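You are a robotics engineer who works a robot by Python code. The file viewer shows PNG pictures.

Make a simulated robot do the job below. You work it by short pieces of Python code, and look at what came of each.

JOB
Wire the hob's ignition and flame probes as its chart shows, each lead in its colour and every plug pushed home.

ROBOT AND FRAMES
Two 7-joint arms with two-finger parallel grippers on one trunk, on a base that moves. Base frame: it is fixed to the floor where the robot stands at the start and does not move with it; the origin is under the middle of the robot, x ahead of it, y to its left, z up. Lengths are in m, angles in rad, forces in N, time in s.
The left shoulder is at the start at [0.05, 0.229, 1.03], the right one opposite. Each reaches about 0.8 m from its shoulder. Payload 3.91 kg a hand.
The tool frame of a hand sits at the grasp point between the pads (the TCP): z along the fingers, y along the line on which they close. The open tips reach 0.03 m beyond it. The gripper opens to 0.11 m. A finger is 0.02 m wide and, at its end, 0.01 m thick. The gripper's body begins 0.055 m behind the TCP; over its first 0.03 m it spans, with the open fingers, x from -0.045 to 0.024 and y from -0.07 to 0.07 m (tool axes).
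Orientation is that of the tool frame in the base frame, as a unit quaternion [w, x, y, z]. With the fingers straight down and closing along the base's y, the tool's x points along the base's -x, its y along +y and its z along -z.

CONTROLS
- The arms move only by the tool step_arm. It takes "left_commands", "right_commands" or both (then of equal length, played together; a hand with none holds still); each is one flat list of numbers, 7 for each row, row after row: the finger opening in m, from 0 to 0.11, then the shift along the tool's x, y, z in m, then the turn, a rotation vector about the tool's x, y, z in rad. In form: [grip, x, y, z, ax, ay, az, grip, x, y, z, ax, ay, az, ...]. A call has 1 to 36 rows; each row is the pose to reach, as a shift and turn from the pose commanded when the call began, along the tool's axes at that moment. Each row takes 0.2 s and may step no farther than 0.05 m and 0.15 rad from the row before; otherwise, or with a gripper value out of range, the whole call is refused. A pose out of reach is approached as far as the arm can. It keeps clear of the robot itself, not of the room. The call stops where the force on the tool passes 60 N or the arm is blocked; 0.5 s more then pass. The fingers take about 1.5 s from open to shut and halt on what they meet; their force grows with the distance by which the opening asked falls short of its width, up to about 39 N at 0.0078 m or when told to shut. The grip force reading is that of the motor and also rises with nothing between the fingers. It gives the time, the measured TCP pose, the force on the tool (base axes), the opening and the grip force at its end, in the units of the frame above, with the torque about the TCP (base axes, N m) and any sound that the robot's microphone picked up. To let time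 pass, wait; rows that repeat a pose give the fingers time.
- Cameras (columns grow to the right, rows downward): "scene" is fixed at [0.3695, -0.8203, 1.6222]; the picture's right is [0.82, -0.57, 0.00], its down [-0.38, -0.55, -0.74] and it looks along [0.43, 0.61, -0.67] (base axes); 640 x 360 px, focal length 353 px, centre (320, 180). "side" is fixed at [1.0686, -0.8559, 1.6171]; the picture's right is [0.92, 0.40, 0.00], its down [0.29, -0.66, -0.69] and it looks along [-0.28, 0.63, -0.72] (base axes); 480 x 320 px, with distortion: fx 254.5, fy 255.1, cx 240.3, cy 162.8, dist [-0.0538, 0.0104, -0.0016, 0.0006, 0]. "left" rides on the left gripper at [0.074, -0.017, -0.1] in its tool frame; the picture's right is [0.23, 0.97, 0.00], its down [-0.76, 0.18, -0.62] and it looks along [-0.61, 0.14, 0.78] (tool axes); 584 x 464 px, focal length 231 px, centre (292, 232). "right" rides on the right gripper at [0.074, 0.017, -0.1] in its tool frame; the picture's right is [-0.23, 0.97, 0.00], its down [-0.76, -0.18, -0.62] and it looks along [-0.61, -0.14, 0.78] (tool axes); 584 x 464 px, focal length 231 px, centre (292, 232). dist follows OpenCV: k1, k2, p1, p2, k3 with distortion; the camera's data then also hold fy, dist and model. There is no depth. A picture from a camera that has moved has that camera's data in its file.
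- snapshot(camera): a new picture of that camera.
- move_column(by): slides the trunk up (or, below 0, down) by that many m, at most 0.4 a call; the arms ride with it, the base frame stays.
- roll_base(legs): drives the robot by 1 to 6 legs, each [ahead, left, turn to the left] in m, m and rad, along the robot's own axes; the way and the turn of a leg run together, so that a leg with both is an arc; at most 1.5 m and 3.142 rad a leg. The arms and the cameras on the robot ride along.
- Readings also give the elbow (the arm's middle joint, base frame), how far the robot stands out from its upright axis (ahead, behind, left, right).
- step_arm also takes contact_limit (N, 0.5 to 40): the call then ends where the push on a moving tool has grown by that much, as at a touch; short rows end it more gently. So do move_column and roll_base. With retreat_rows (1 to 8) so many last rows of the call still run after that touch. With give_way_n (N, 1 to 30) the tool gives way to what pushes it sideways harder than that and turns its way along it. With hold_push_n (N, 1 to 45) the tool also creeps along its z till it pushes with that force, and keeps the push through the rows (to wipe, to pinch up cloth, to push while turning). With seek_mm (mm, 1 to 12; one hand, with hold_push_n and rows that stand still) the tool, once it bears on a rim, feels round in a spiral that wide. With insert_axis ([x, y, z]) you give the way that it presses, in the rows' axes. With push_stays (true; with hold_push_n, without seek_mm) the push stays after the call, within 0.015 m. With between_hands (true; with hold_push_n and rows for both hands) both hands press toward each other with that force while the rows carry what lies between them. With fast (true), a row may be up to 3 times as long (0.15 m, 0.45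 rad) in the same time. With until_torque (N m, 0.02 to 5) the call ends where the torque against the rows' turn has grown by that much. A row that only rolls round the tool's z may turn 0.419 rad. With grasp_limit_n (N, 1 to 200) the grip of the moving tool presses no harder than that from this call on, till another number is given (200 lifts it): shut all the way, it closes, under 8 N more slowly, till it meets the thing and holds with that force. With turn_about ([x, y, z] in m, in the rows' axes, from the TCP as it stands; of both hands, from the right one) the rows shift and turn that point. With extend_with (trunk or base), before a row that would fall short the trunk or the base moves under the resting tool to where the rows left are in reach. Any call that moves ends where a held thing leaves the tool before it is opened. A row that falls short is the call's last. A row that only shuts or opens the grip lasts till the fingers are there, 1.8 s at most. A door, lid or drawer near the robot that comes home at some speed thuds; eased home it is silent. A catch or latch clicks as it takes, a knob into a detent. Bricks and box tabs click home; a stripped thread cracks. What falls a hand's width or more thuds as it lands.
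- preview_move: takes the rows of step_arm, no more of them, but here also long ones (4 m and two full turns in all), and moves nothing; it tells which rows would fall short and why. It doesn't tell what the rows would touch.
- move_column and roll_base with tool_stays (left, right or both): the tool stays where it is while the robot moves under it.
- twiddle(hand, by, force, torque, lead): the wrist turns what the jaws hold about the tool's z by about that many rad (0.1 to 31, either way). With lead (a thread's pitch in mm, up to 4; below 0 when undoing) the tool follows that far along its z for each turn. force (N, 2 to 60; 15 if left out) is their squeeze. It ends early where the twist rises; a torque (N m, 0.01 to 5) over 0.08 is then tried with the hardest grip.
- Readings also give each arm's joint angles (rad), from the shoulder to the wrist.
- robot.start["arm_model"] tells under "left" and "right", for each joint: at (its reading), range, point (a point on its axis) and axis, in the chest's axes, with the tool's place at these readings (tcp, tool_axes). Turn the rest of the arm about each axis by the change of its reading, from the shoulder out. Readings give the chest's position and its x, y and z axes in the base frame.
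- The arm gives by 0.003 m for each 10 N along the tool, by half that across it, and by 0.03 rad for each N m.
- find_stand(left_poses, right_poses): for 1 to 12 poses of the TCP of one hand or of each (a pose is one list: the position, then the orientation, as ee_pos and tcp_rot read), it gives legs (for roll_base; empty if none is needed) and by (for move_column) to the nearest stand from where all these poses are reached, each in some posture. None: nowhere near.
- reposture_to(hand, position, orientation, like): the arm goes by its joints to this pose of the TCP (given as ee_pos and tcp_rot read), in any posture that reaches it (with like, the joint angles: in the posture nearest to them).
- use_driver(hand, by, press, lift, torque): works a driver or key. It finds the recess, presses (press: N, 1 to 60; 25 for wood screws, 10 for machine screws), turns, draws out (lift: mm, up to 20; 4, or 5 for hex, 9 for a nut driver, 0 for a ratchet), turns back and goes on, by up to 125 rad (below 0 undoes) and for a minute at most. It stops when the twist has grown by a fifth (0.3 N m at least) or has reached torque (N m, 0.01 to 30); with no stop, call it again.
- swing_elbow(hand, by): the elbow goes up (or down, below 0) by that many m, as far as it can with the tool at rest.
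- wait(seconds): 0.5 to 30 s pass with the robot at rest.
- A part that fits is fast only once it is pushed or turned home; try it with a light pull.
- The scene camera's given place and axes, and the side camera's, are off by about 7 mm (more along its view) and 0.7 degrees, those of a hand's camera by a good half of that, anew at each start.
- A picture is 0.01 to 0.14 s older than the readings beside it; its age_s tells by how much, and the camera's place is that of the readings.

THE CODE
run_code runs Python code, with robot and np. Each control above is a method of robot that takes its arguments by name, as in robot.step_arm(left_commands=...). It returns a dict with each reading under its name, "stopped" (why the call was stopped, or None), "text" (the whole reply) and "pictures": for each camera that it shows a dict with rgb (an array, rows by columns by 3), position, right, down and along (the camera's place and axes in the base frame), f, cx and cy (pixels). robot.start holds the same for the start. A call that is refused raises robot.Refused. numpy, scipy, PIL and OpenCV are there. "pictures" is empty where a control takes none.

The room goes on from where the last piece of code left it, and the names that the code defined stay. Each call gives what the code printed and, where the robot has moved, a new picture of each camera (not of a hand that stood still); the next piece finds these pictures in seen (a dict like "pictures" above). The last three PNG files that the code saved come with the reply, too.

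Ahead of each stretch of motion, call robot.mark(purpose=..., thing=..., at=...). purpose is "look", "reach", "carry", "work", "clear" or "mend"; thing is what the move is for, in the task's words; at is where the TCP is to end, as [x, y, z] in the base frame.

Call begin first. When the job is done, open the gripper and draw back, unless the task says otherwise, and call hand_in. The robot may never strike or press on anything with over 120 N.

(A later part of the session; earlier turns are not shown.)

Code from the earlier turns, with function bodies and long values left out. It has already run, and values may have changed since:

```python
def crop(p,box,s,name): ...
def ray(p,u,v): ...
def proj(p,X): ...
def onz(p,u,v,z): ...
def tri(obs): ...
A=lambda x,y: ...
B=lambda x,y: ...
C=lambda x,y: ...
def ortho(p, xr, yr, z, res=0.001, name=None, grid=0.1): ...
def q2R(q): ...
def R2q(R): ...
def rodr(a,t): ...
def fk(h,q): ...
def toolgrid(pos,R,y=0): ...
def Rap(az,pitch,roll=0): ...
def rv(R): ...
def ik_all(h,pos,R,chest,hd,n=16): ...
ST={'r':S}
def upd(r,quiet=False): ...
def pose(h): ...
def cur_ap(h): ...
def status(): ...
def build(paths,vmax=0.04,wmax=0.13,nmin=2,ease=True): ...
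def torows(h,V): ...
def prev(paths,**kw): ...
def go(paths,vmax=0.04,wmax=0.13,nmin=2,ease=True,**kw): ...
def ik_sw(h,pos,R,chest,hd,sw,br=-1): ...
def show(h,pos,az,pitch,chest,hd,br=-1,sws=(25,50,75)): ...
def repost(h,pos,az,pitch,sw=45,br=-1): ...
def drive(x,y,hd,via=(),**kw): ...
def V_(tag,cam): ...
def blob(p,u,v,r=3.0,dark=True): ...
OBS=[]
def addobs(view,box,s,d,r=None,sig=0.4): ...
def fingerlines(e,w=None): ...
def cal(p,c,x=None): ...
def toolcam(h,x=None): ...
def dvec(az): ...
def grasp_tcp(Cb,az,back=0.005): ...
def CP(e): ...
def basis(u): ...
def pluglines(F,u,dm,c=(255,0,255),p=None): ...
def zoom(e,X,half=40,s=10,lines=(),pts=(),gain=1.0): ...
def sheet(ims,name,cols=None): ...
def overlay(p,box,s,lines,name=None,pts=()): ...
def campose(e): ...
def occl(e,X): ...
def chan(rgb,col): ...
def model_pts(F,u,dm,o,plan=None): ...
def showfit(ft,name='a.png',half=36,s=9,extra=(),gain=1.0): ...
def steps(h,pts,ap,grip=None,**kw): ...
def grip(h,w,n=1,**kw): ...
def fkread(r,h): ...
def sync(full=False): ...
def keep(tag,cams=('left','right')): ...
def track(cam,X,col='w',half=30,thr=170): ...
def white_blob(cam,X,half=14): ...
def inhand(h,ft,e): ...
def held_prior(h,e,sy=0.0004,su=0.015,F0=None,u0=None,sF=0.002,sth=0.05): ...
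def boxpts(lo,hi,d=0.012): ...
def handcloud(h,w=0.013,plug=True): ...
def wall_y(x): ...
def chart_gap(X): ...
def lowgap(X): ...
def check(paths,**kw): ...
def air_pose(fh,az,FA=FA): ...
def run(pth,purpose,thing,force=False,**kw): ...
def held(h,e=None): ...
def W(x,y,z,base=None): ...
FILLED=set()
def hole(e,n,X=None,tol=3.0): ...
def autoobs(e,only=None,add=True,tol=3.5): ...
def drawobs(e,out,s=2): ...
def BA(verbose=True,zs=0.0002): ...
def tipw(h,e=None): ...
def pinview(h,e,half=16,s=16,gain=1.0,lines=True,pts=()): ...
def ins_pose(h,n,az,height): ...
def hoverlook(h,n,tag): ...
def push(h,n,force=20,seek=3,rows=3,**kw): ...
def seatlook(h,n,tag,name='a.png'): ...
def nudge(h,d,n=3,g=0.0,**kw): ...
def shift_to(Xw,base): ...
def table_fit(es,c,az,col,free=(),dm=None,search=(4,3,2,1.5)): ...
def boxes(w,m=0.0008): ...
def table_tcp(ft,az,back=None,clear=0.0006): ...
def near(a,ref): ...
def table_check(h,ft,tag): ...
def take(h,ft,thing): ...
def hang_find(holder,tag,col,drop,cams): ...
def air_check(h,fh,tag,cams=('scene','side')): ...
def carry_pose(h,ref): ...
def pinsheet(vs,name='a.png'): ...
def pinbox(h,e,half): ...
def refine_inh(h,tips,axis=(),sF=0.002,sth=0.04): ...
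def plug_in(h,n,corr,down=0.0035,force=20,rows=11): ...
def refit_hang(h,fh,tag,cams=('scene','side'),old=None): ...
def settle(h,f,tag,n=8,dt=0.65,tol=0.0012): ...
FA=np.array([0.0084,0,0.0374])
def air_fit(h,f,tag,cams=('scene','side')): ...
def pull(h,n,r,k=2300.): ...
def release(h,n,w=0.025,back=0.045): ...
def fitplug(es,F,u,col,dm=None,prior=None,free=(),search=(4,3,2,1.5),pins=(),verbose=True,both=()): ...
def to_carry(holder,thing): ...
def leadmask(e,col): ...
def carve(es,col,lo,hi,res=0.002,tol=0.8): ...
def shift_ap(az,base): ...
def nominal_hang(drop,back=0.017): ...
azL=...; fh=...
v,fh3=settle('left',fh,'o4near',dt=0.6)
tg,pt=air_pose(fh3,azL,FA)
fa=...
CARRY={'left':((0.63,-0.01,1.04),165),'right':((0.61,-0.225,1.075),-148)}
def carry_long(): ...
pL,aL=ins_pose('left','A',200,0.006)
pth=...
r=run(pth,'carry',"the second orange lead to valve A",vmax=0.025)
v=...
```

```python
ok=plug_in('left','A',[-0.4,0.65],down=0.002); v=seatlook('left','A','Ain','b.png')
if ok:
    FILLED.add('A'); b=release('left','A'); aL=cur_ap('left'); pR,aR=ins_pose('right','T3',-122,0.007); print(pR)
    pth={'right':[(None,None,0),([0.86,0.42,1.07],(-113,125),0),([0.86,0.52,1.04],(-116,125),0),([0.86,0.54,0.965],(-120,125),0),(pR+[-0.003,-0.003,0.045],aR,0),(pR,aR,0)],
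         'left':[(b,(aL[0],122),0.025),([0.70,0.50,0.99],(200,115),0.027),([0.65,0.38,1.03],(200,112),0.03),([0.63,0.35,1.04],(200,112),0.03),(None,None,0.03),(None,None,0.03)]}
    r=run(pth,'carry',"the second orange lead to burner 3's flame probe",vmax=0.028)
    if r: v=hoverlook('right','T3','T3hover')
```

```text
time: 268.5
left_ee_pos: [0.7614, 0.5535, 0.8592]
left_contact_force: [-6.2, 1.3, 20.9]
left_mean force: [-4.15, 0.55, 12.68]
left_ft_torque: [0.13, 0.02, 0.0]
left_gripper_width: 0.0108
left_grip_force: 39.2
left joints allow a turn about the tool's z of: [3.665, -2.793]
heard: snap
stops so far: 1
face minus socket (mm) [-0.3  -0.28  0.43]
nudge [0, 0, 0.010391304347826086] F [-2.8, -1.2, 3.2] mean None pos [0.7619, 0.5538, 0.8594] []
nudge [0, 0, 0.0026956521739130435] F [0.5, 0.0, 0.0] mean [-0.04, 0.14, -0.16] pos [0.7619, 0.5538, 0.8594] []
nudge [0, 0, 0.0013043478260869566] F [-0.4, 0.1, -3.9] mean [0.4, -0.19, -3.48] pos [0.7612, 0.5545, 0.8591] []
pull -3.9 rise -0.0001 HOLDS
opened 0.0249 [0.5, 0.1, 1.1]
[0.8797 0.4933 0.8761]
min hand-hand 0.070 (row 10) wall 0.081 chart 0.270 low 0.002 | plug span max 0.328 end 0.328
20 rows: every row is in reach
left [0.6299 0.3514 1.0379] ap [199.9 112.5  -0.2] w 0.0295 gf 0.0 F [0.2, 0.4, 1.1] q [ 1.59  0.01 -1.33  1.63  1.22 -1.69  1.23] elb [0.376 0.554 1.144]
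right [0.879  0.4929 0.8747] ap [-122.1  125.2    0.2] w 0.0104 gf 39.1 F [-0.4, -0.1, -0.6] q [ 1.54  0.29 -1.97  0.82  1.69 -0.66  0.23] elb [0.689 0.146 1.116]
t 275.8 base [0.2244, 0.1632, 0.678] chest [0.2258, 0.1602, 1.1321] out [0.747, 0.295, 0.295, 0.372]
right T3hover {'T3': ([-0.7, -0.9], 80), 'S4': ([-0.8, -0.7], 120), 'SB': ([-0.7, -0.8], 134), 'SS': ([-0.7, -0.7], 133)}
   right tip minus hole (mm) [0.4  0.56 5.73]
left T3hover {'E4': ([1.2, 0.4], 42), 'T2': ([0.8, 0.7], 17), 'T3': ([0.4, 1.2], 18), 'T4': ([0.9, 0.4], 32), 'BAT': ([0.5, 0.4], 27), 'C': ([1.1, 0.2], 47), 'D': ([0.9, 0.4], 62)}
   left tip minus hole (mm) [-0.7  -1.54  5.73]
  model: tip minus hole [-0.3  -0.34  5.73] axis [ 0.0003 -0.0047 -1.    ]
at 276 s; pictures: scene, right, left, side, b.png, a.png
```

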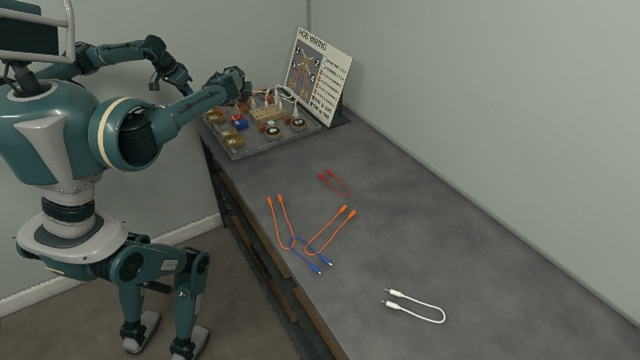

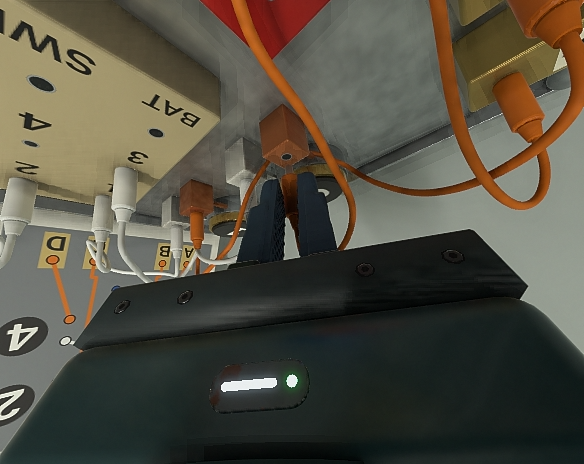

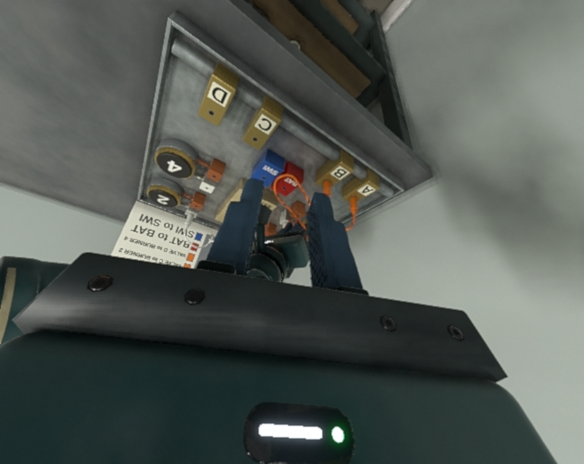

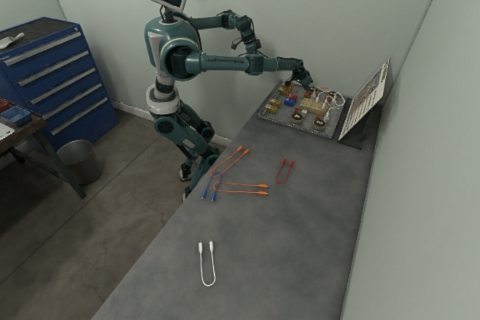

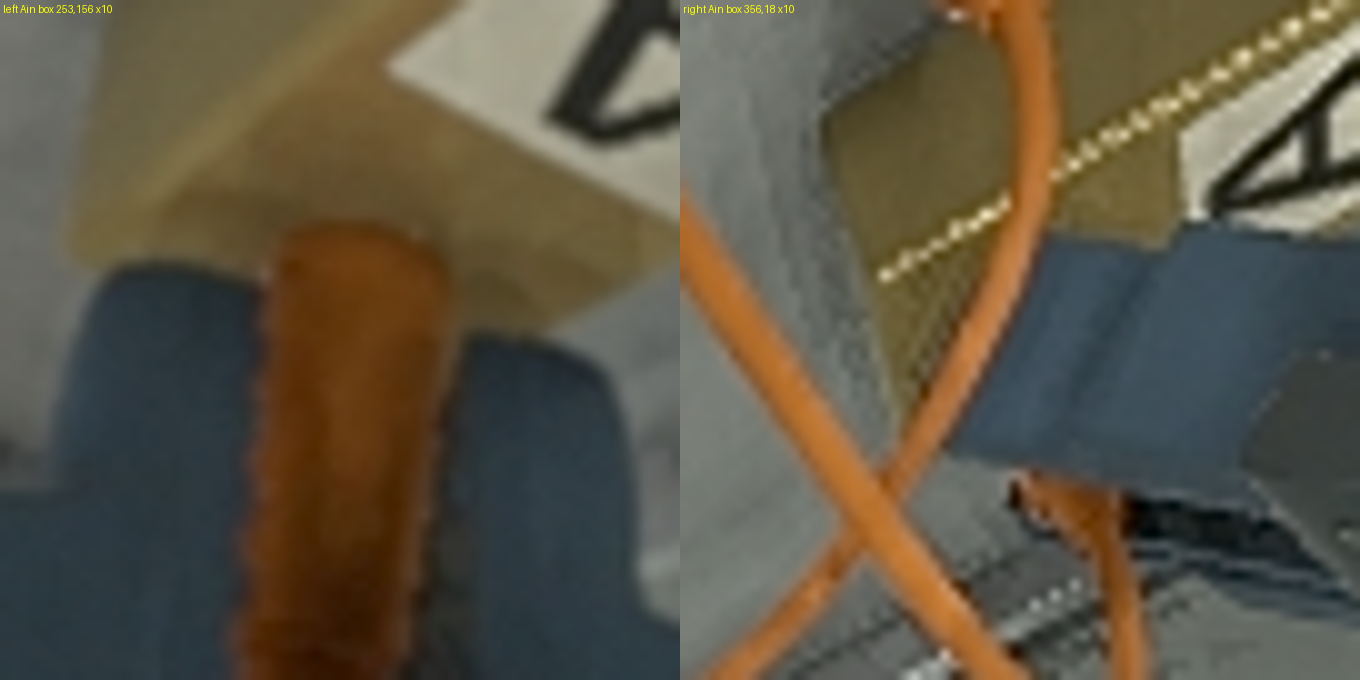

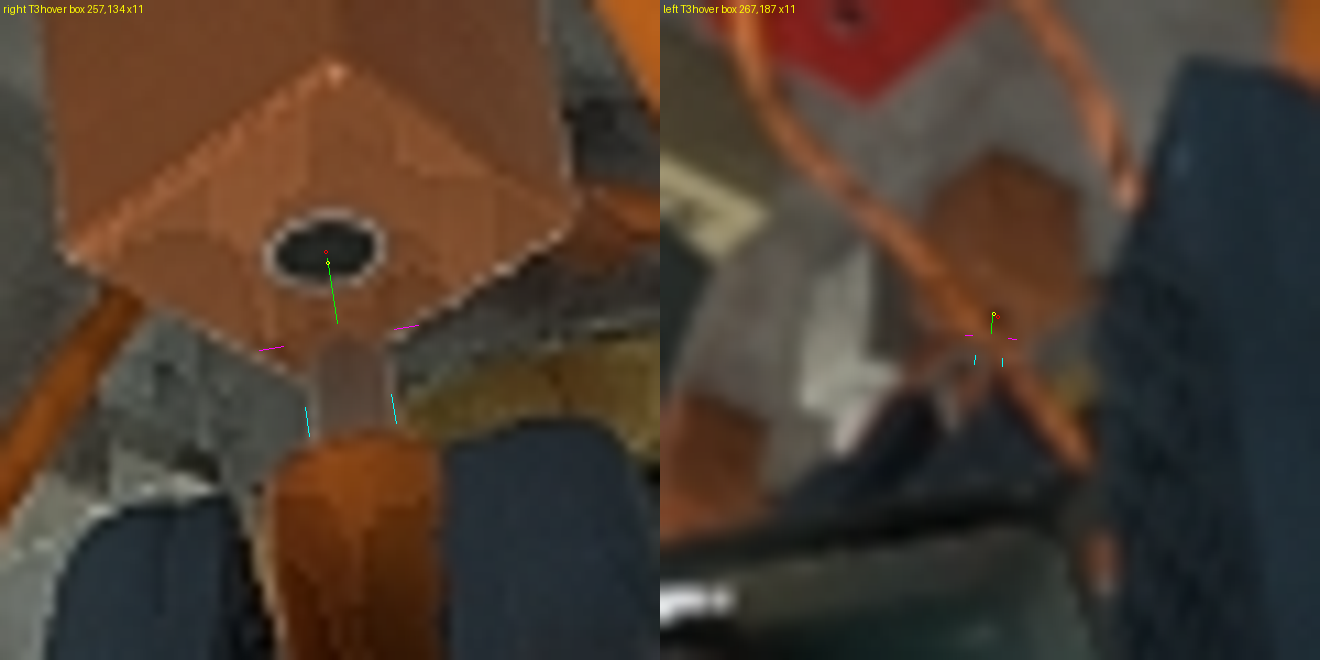

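```python
import inspect
names=['run','check','prev','drive','W','shift_to','shift_ap','near','show','status','sync','keep','V_','CP','tri','crop','zoom','sheet','BA','autoobs','carve','upd','grasp_tcp','dvec','table_fit','table_tcp','table_check','take','nominal_hang','hang_find','fitplug','settle','air_pose','air_check','air_fit','to_carry','carry_long','pinsheet','refine_inh','ins_pose','hoverlook','plug_in','push','seatlook','release','Rap']
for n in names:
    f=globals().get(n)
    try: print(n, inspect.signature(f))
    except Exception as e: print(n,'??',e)
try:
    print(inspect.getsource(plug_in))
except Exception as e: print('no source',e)
status()
print(OBS.get('T3') if isinstance(OBS,dict) else type(OBS))
```

```text
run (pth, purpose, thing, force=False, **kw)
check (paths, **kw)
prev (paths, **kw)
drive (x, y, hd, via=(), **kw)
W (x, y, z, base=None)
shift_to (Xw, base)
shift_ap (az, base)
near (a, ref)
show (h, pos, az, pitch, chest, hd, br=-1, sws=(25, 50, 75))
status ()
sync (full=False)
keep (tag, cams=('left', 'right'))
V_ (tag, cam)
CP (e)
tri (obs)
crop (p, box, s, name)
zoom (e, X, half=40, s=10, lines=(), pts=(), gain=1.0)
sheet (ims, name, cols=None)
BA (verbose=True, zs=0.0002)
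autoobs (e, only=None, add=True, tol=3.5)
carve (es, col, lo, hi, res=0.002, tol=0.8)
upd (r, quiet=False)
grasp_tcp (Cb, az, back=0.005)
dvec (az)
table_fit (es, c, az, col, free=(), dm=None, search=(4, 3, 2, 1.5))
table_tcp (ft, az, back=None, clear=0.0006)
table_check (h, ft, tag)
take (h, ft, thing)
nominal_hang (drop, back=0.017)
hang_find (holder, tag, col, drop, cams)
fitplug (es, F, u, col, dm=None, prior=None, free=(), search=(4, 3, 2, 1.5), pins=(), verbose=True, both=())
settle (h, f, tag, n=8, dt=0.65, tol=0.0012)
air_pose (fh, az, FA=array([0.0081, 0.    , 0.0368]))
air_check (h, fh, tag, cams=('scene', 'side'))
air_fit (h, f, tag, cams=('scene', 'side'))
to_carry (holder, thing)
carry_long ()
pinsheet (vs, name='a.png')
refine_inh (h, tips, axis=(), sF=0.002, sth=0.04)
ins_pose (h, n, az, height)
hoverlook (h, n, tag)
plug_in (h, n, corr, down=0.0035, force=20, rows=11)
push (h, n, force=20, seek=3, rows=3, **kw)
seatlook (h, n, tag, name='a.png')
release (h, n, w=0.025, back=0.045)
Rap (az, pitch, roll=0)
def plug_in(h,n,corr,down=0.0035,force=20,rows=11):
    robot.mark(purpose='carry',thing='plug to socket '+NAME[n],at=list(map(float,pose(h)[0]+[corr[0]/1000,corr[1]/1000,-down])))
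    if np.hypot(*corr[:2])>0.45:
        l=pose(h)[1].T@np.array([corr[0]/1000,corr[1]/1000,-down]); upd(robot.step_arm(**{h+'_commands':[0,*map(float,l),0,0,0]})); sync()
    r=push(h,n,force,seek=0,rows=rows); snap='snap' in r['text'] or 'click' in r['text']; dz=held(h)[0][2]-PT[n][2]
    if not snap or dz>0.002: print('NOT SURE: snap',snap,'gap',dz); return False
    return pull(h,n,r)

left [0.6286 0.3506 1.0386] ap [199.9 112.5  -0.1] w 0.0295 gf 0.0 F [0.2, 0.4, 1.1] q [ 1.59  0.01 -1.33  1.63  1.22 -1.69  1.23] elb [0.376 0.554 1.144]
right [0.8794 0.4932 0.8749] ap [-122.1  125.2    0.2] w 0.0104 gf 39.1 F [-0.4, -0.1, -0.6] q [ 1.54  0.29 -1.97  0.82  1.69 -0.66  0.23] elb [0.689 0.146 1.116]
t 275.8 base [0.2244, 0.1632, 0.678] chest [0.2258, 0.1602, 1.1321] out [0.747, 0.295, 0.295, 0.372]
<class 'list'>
at 276 s; pictures: none, as the robot has not moved
```

```python
print(OBS[-4:])
ok=plug_in('right','T3',[-0.3,-0.4],down=0.003); print(ok)
if ok: FILLED.add('T3')
seatlook('right','T3','T3seat')
```

```text
106, 101],
        [101, 104, 100],
        [100, 103,  99],
        ...,
        [123, 131, 121],
        [123, 131, 122],
        [122, 130, 121]],

       [[101, 104,  99],
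        [101, 104, 100],
        [101, 104, 100],
        ...,
        [123, 131, 122],
        [123, 130, 121],
        [123, 130, 122]],

       [[101, 105,  99],
        [101, 104, 100],
        [101, 105, 101],
        ...,
        [122, 129, 121],
        [123, 130, 122],
        [124, 131, 122]],

       ...,

       [[ 26,  44,  42],
        [ 25,  43,  42],
        [ 25,  42,  41],
        ...,
        [168, 176, 168],
        [168, 176, 167],
        [168, 176, 167]],

       [[ 25,  43,  41],
        [ 25,  42,  41],
        [ 25,  42,  41],
        ...,
        [167, 176, 166],
        [168, 176, 167],
        [167, 175, 166]],

       [[ 26,  43,  41],
        [ 26,  43,  41],
        [ 25,  42,  41],
        ...,
        [167, 176, 165],
        [168, 177, 167],
        [168, 177, 168]]], shape=(464, 584, 3), dtype=uint8)}, 'hands': {'left': (array([0.6286, 0.3506, 1.0386]), array([[-0.8685, -0.341 ,  0.3598],
       [-0.3143,  0.94  ,  0.1325],
       [-0.3834,  0.002 , -0.9236]]), 0.0295), 'right': (array([0.8794, 0.4932, 0.8749]), array([[-0.4327, -0.8474,  0.3078],
       [-0.6935,  0.531 ,  0.4869],
       [-0.5761, -0.0028, -0.8174]]), 0.0104)}, 'pos': array([0.6286, 0.3506, 1.0386]), 'R': array([[-0.8685, -0.341 ,  0.3598],
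       [-0.3143,  0.94  ,  0.1325],
       [-0.3834,  0.002 , -0.9236]]), 'w': 0.0295}, 'T4', np.float64(214.11317634580612), np.float64(176.43710977200942), 0.35), ({'tag': 'T3hover', 'cam': 'left', 'p': {'position': array([0.5345, 0.298 , 1.1027]), 'right': array([-0.5292,  0.8442, -0.0846]), 'down': array([0.3773, 0.3235, 0.8678]), 'along': array([ 0.76  ,  0.4273, -0.4897]), 'f': 230.9, 'cx': 292.0, 'cy': 232.0, 'age_s': 0.041, 'rgb': array([[[102, 106, 101],
        [101, 104, 100],
        [100, 103,  99],
        ...,
        [123, 131, 121],
        [123, 131, 122],
        [122, 130, 121]],

       [[101, 104,  99],
        [101, 104, 100],
        [101, 104, 100],
        ...,
        [123, 131, 122],
        [123, 130, 121],
        [123, 130, 122]],

       [[101, 105,  99],
        [101, 104, 100],
        [101, 105, 101],
        ...,
        [122, 129, 121],
        [123, 130, 122],
        [124, 131, 122]],

       ...,

       [[ 26,  44,  42],
        [ 25,  43,  42],
        [ 25,  42,  41],
        ...,
        [168, 176, 168],
        [168, 176, 167],
        [168, 176, 167]],

       [[ 25,  43,  41],
        [ 25,  42,  41],
        [ 25,  42,  41],
        ...,
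        [167, 176, 166],
        [168, 176, 167],
        [167, 175, 166]],

       [[ 26,  43,  41],
        [ 26,  43,  41],
        [ 25,  42,  41],
        ...,
        [167, 176, 165],
        [168, 177, 167],
        [168, 177, 168]]], shape=(464, 584, 3), dtype=uint8)}, 'hands': {'left': (array([0.6286, 0.3506, 1.0386]), array([[-0.8685, -0.341 ,  0.3598],
       [-0.3143,  0.94  ,  0.1325],
       [-0.3834,  0.002 , -0.9236]]), 0.0295), 'right': (array([0.8794, 0.4932, 0.8749]), array([[-0.4327, -0.8474,  0.3078],
       [-0.6935,  0.531 ,  0.4869],
       [-0.5761, -0.0028, -0.8174]]), 0.0104)}, 'pos': array([0.6286, 0.3506, 1.0386]), 'R': array([[-0.8685, -0.341 ,  0.3598],
       [-0.3143,  0.94  ,  0.1325],
       [-0.3834,  0.002 , -0.9236]]), 'w': 0.0295}, 'BAT', np.float64(284.1585322727191), np.float64(188.19748183247515), 0.35), ({'tag': 'T3hover', 'cam': 'left', 'p': {'position': array([0.5345, 0.298 , 1.1027]), 'right': array([-0.5292,  0.8442, -0.0846]), 'down': array([0.3773, 0.3235, 0.8678]), 'along': array([ 0.76  ,  0.4273, -0.4897]), 'f': 230.9, 'cx': 292.0, 'cy': 232.0, 'age_s': 0.041, 'rgb': array([[[102, 106, 101],
        [101, 104, 100],
        [100, 103,  99],
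        ...,
        [123, 131, 121],
        [123, 131, 122],
        [122, 130, 121]],

       [[101, 104,  99],
        [101, 104, 100],
        [101, 104, 100],
        ...,
        [123, 131, 122],
        [123, 130, 121],
        [123, 130, 122]],

       [[101, 105,  99],
        [101, 104, 100],
        [101, 105, 101],
        ...,
        [122, 129, 121],
        [123, 130, 122],
        [124, 131, 122]],

       ...,

       [[ 26,  44,  42],
        [ 25,  43,  42],
        [ 25,  42,  41],
        ...,
        [168, 176, 168],
        [168, 176, 167],
        [168, 176, 167]],

       [[ 25,  43,  41],
        [ 25,  42,  41],
        [ 25,  42,  41],
        ...,
        [167, 176, 166],
        [168, 176, 167],
        [167, 175, 166]],

       [[ 26,  43,  41],
        [ 26,  43,  41],
        [ 25,  42,  41],
        ...,
        [167, 176, 165],
        [168, 177, 167],
        [168, 177, 168]]], shape=(464, 584, 3), dtype=uint8)}, 'hands': {'left': (array([0.6286, 0.3506, 1.0386]), array([[-0.8685, -0.341 ,  0.3598],
       [-0.3143,  0.94  ,  0.1325],
       [-0.3834,  0.002 , -0.9236]]), 0.0295), 'right': (array([0.8794, 0.4932, 0.8749]), array([[-0.4327, -0.8474,  0.3078],
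       [-0.6935,  0.531 ,  0.4869],
       [-0.5761, -0.0028, -0.8174]]), 0.0104)}, 'pos': array([0.6286, 0.3506, 1.0386]), 'R': array([[-0.8685, -0.341 ,  0.3598],
       [-0.3143,  0.94  ,  0.1325],
       [-0.3834,  0.002 , -0.9236]]), 'w': 0.0295}, 'C', np.float64(255.093128625559), np.float64(139.41263692176105), 0.35), ({'tag': 'T3hover', 'cam': 'left', 'p': {'position': array([0.5345, 0.298 , 1.1027]), 'right': array([-0.5292,  0.8442, -0.0846]), 'down': array([0.3773, 0.3235, 0.8678]), 'along': array([ 0.76  ,  0.4273, -0.4897]), 'f': 230.9, 'cx': 292.0, 'cy': 232.0, 'age_s': 0.041, 'rgb': array([[[102, 106, 101],
        [101, 104, 100],
        [100, 103,  99],
        ...,
        [123, 131, 121],
        [123, 131, 122],
        [122, 130, 121]],

       [[101, 104,  99],
        [101, 104, 100],
        [101, 104, 100],
        ...,
        [123, 131, 122],
        [123, 130, 121],
        [123, 130, 122]],

       [[101, 105,  99],
        [101, 104, 100],
        [101, 105, 101],
        ...,
        [122, 129, 121],
        [123, 130, 122],
        [124, 131, 122]],

       ...,

       [[ 26,  44,  42],
        [ 25,  43,  42],
        [ 25,  42,  41],
        ...,
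        [168, 176, 168],
        [168, 176, 167],
        [168, 176, 167]],

       [[ 25,  43,  41],
        [ 25,  42,  41],
        [ 25,  42,  41],
        ...,
        [167, 176, 166],
        [168, 176, 167],
        [167, 175, 166]],

       [[ 26,  43,  41],
        [ 26,  43,  41],
        [ 25,  42,  41],
        ...,
        [167, 176, 165],
        [168, 177, 167],
        [168, 177, 168]]], shape=(464, 584, 3), dtype=uint8)}, 'hands': {'left': (array([0.6286, 0.3506, 1.0386]), array([[-0.8685, -0.341 ,  0.3598],
       [-0.3143,  0.94  ,  0.1325],
       [-0.3834,  0.002 , -0.9236]]), 0.0295), 'right': (array([0.8794, 0.4932, 0.8749]), array([[-0.4327, -0.8474,  0.3078],
       [-0.6935,  0.531 ,  0.4869],
       [-0.5761, -0.0028, -0.8174]]), 0.0104)}, 'pos': array([0.6286, 0.3506, 1.0386]), 'R': array([[-0.8685, -0.341 ,  0.3598],
       [-0.3143,  0.94  ,  0.1325],
       [-0.3834,  0.002 , -0.9236]]), 'w': 0.0295}, 'D', np.float64(211.33576910457782), np.float64(113.04950381649269), 0.35)]
time: 278.6
right_ee_pos: [0.8792, 0.4932, 0.8576]
right_contact_force: [-4.8, -6.1, 20.4]
right_mean force: [-3.17, -3.77, 12.25]
right_ft_torque: [0.02, -0.01, 0.03]
right_gripper_width: 0.0104
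right_grip_force: 38.9
right joints allow a turn about the tool's z of: [2.793, -3.142]
heard: snap
stops so far: 1
face minus socket (mm) [-0.33  0.19  0.29]
nudge [0, 0, 0.01017391304347826] F [-1.9, -0.7, 3.7] mean None pos [0.8795, 0.4936, 0.8579] []
nudge [0, 0, 0.00291304347826087] F [-0.1, 0.1, 0.0] mean [-0.42, 0.09, -0.13] pos [0.8796, 0.4937, 0.8579] []
nudge [0, 0, 0.0013043478260869566] F [-1.1, 0.1, -2.0] mean [0.01, 0.23, -1.76] pos [0.8796, 0.4937, 0.858] []
pull -2.0 rise 0.0004 HOLDS
True
at 281 s; pictures: scene, right, side, a.png
```

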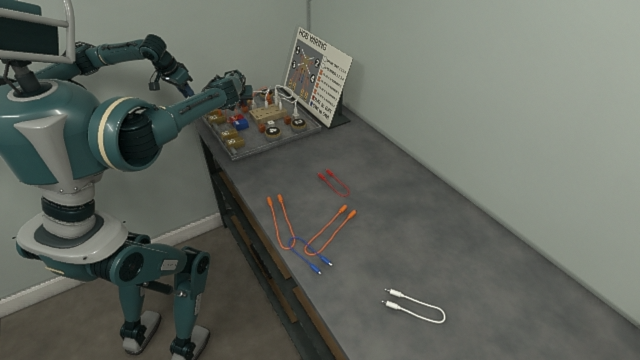

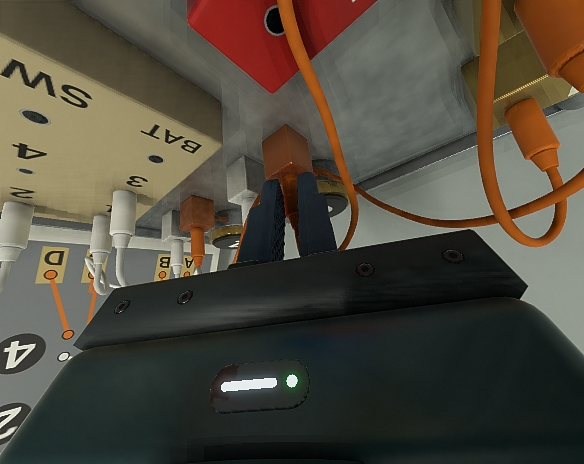

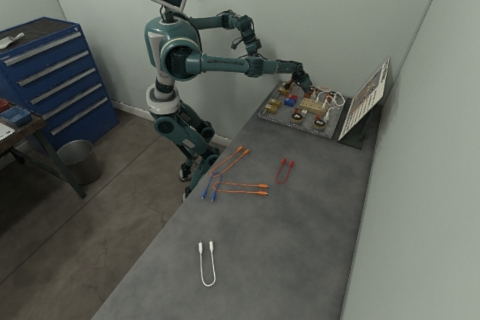

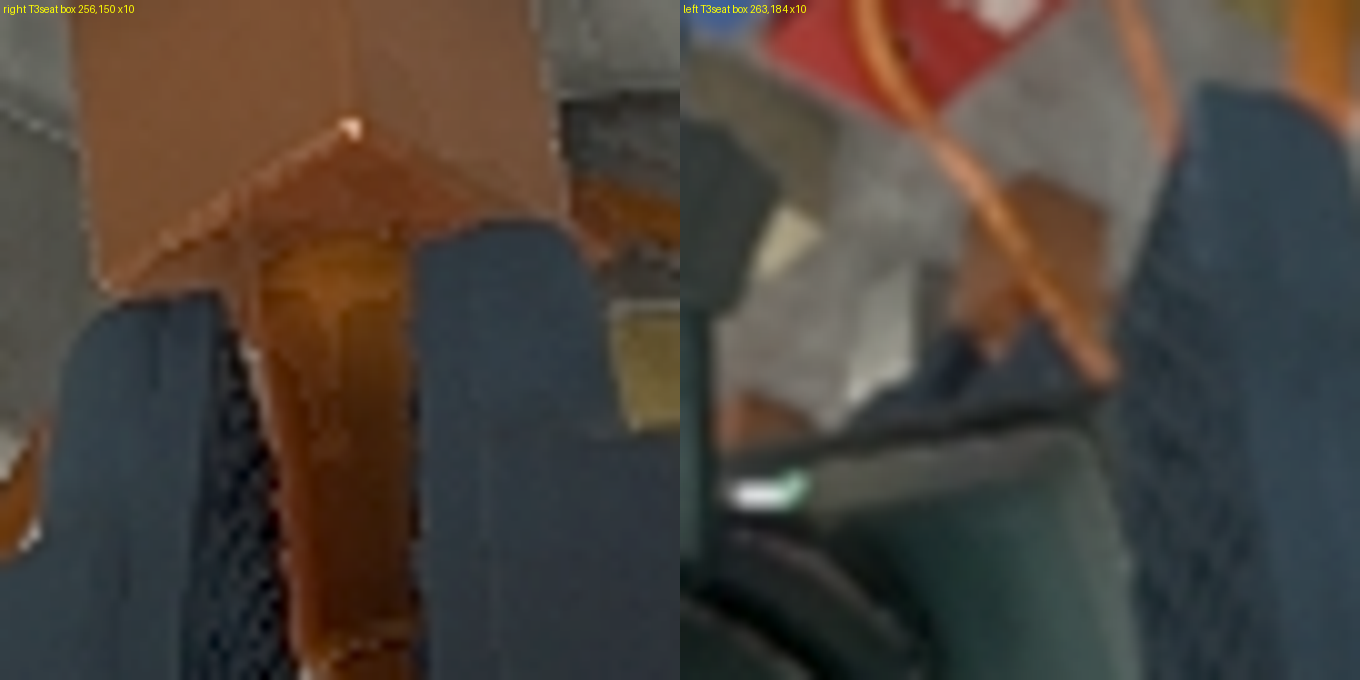

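```python
n0=len(OBS)
OBS[:]=[o for o in OBS if not (o[0]['tag']=='T3hover' and o[0]['cam']=='left' and o[1]=='T3')]
print(n0,len(OBS))
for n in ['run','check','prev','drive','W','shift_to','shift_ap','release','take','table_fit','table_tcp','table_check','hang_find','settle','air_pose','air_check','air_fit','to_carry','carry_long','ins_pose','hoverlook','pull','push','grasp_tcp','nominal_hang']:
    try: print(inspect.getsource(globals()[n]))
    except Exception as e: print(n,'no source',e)
```

```text
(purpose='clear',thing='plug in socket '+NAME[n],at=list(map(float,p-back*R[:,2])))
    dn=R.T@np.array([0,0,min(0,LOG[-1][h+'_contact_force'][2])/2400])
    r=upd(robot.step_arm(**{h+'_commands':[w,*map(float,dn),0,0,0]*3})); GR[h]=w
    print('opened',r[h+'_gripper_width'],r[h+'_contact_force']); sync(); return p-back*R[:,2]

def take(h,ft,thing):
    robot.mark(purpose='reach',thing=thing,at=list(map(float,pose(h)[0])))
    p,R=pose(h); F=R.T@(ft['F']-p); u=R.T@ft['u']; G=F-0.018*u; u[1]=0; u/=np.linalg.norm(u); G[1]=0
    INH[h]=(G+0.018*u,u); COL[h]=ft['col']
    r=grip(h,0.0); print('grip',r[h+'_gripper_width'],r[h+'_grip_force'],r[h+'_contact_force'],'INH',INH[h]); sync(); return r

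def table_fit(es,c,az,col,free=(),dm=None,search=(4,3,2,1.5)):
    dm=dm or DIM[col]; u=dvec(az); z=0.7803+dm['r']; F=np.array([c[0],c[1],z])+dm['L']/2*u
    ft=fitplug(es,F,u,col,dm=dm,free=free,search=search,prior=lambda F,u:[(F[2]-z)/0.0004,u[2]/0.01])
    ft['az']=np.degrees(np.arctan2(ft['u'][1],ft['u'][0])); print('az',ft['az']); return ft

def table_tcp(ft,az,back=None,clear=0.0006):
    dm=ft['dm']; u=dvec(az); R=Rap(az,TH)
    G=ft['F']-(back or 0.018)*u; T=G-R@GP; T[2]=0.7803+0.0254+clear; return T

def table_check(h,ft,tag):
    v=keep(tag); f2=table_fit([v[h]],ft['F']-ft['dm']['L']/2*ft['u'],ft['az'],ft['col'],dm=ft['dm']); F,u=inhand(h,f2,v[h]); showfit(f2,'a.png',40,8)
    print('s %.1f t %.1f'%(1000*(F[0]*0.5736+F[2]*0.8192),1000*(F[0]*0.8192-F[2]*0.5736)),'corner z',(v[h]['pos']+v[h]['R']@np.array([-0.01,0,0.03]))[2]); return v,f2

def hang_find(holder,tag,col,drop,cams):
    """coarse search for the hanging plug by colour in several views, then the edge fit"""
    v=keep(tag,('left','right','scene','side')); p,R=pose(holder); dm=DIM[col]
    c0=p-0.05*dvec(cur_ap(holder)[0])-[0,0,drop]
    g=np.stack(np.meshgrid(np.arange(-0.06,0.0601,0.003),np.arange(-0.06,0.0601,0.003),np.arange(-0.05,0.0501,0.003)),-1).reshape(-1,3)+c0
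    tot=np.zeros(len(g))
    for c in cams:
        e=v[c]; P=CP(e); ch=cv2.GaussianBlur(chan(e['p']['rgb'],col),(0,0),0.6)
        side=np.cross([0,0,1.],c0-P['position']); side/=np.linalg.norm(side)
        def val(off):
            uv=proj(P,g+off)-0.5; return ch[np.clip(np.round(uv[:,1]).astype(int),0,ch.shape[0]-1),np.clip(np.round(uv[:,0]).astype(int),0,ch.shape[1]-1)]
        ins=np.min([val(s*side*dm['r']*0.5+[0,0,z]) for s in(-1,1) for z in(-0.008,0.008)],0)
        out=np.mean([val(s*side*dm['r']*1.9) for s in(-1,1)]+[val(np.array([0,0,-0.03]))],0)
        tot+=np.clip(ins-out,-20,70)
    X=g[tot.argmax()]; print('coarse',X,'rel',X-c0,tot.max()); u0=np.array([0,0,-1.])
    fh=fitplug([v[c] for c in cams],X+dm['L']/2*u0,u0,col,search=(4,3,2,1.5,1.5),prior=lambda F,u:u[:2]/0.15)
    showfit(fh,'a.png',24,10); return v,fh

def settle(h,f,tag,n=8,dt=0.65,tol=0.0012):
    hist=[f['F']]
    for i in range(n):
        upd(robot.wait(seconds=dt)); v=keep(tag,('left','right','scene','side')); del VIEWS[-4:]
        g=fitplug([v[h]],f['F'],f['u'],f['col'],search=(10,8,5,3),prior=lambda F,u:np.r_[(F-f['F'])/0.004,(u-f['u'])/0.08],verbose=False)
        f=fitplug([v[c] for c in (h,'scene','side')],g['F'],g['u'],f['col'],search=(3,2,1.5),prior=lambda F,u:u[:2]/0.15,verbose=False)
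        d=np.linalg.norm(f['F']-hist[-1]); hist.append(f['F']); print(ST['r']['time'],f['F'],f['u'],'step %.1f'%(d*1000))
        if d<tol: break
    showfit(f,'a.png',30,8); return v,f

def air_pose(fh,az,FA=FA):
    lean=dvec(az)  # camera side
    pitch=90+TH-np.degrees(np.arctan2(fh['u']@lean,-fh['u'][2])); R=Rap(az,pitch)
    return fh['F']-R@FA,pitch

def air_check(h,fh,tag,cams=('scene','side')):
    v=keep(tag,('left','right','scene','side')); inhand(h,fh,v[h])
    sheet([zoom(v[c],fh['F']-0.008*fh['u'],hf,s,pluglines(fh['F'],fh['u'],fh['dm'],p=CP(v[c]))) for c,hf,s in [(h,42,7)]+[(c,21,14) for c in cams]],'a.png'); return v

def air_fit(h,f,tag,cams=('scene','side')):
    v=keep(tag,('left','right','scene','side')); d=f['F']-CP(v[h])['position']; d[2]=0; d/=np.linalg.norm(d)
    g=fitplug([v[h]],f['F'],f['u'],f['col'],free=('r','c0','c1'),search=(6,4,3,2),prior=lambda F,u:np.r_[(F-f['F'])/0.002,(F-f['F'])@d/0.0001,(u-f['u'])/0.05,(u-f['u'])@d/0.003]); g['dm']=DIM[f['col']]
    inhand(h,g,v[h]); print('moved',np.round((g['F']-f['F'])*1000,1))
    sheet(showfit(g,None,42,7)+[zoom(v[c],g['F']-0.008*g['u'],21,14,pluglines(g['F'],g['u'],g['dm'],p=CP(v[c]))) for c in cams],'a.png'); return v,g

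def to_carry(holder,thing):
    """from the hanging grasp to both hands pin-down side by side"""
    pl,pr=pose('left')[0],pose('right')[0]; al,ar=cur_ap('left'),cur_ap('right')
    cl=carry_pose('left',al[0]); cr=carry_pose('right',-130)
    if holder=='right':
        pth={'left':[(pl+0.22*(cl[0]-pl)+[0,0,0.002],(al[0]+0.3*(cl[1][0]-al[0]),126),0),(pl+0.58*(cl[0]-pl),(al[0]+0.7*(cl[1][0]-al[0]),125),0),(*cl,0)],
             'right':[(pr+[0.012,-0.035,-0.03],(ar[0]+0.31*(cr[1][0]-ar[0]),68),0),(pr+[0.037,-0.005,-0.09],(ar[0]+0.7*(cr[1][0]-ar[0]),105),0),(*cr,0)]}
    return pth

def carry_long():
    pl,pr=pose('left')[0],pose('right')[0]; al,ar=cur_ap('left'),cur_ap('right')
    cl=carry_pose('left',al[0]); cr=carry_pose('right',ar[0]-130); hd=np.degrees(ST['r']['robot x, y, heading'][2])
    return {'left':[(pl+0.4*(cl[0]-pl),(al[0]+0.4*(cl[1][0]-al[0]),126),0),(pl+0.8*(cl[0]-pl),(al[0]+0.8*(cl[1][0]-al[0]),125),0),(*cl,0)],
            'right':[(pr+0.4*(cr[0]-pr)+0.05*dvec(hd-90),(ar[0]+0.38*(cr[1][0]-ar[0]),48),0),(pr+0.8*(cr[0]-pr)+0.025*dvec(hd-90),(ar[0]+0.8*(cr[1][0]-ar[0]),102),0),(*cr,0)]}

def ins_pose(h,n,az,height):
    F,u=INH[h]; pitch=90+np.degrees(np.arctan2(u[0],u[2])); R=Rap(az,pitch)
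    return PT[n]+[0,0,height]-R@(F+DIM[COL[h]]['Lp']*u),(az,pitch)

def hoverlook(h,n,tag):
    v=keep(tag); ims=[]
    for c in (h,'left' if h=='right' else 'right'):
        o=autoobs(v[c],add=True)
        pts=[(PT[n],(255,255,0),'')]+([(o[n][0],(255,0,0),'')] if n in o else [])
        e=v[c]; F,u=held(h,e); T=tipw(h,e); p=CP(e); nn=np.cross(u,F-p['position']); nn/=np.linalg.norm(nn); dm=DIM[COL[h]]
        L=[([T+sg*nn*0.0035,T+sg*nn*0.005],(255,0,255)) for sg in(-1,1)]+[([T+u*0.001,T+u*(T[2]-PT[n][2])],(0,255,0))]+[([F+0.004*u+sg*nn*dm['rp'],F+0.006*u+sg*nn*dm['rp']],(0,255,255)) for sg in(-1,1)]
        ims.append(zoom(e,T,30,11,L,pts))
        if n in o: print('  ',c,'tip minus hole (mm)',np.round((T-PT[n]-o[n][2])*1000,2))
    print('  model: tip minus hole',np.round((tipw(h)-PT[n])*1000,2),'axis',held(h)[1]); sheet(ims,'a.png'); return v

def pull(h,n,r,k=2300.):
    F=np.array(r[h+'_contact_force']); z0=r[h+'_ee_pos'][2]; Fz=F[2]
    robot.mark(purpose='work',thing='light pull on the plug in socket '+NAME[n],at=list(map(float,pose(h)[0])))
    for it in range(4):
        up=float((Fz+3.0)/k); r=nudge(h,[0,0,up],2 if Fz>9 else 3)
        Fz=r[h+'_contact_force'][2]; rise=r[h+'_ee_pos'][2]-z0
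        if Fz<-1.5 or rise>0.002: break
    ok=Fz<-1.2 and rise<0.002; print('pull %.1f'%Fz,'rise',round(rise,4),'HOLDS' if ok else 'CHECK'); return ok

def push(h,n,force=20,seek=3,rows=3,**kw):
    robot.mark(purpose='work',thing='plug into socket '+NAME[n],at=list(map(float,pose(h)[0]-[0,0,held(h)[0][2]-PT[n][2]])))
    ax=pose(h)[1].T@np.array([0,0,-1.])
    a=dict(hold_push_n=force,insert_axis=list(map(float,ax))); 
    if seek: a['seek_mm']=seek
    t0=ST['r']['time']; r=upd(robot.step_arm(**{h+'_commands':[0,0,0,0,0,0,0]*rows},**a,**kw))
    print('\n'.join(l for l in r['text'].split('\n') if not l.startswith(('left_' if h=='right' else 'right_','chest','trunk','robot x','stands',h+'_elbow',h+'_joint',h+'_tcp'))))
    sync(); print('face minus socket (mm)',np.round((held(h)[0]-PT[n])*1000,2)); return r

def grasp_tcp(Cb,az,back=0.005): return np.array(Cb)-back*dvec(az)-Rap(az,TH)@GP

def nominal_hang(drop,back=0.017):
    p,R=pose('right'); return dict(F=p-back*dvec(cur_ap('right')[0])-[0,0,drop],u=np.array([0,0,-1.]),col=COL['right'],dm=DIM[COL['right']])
at 281 s; pictures: none, as the robot has not moved
```

```python
from PIL import Image
keep('T3in',('left','right','scene','side'))
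eL=V_('T3in','left'); eS=V_('T3in','scene'); eD=V_('T3in','side')
Image.fromarray(eL['p']['rgb']).resize((1168,928),Image.BICUBIC).save('a.png')
crop(eS['p'],(190,60,350,170),8,'b.png')
crop(eD['p'],(250,60,370,150),10,'c.png')
```

```text
at 281 s; pictures: a.png, b.png, c.png
```

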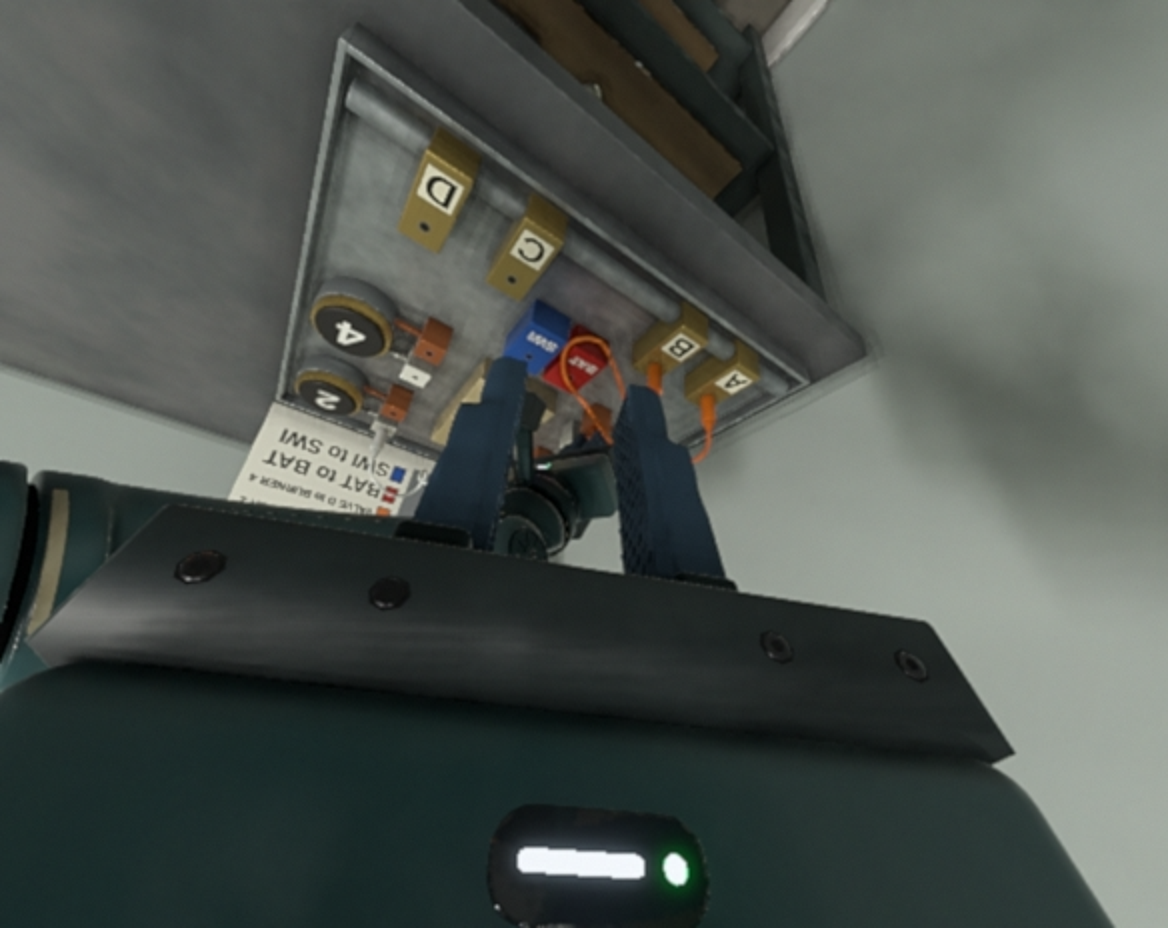

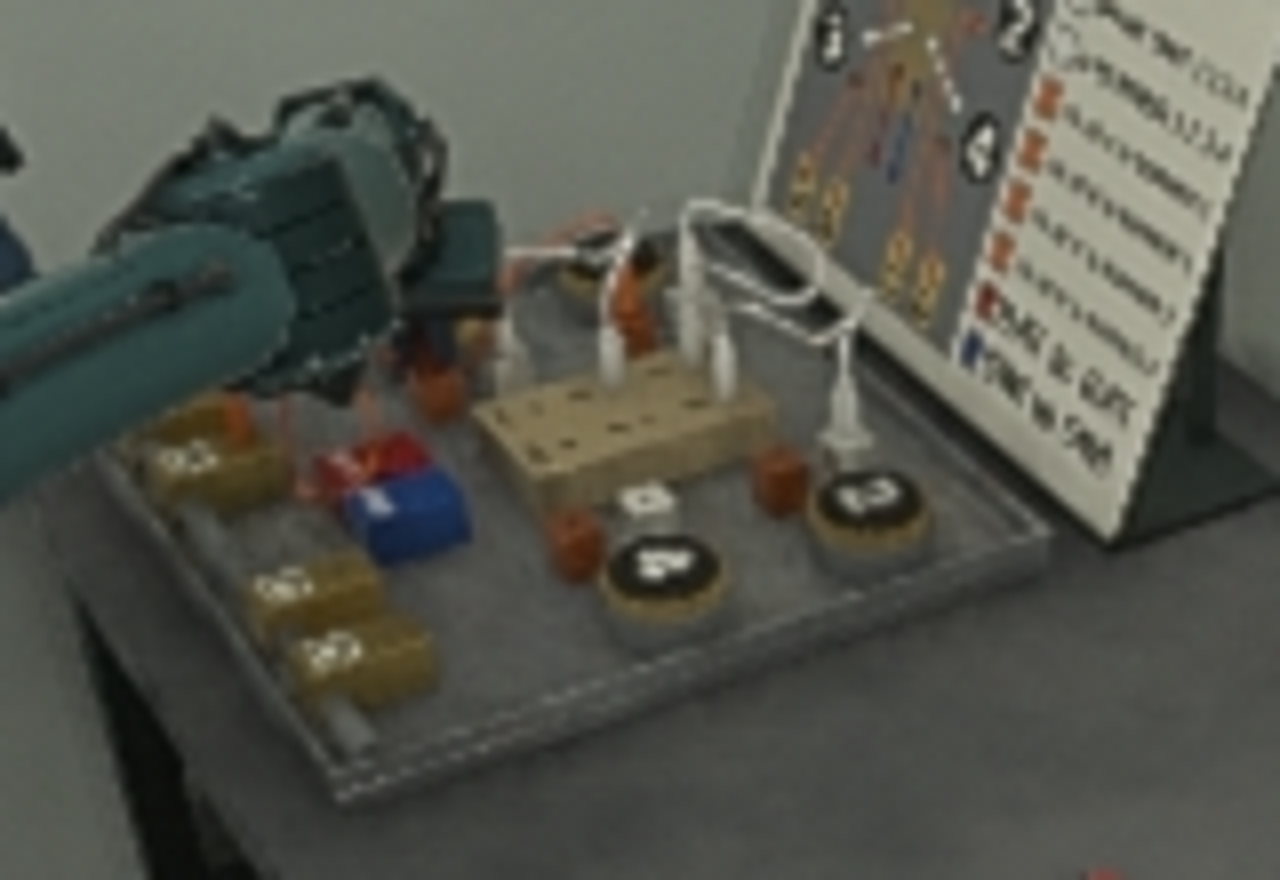

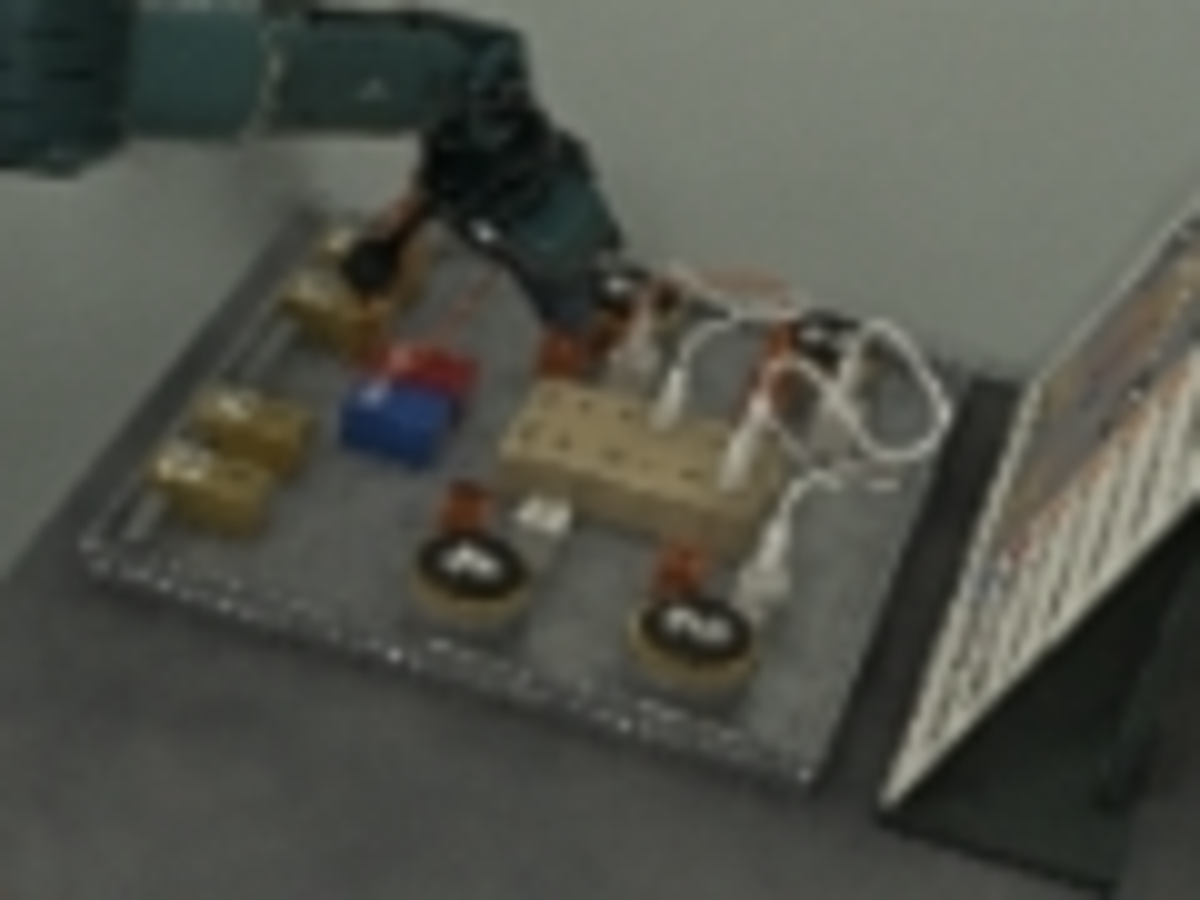

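```python
b=release('right','T3',back=0.05)
p,R=pose('right'); a=cur_ap('right')
r=run({'right':[(b,(a[0],a[1]),0.025),(p-0.10*R[:,2]+[0,0,0.02],(a[0]-3,a[1]-3),0.025)]},'clear','plug in flame probe 3',vmax=0.08)
keep('T3out',('left','right','scene','side'))
Image.fromarray(V_('T3out','right')['p']['rgb']).resize((1168,928),Image.BICUBIC).save('a.png')
Image.fromarray(V_('T3out','left')['p']['rgb'][:300,100:450]).resize((1050,900),Image.BICUBIC).save('b.png')
crop(V_('T3out','side')['p'],(250,60,370,150),10,'c.png')
```

```text
opened 0.0245 [-0.1, 1.0, 0.6]
min hand-hand 0.074 (row 3) wall 0.159 chart 0.270 low 0.018 | plug span max 0.320 end 0.249
4 rows: every row is in reach
left [0.629  0.351  1.0393] ap [200.  112.2   0.2] w 0.0295 gf 0.1 F [-0.4, -0.6, -0.6] q [ 1.59  0.01 -1.33  1.63  1.23 -1.69  1.23] elb [0.374 0.553 1.14 ]
right [0.8494 0.4451 0.961 ] ap [-125.3  122.4   -0.1] w 0.0245 gf 0.0 F [0.9, -0.1, -0.1] q [ 1.81  0.5  -2.04  1.26  1.61 -0.8   0.54] elb [0.706 0.08  1.193]
t 282.9 base [0.2244, 0.1632, 0.678] chest [0.2259, 0.1612, 1.1324] out [0.692, 0.295, 0.295, 0.435]
at 283 s; pictures: scene, right, side, a.png, b.png, c.png
```

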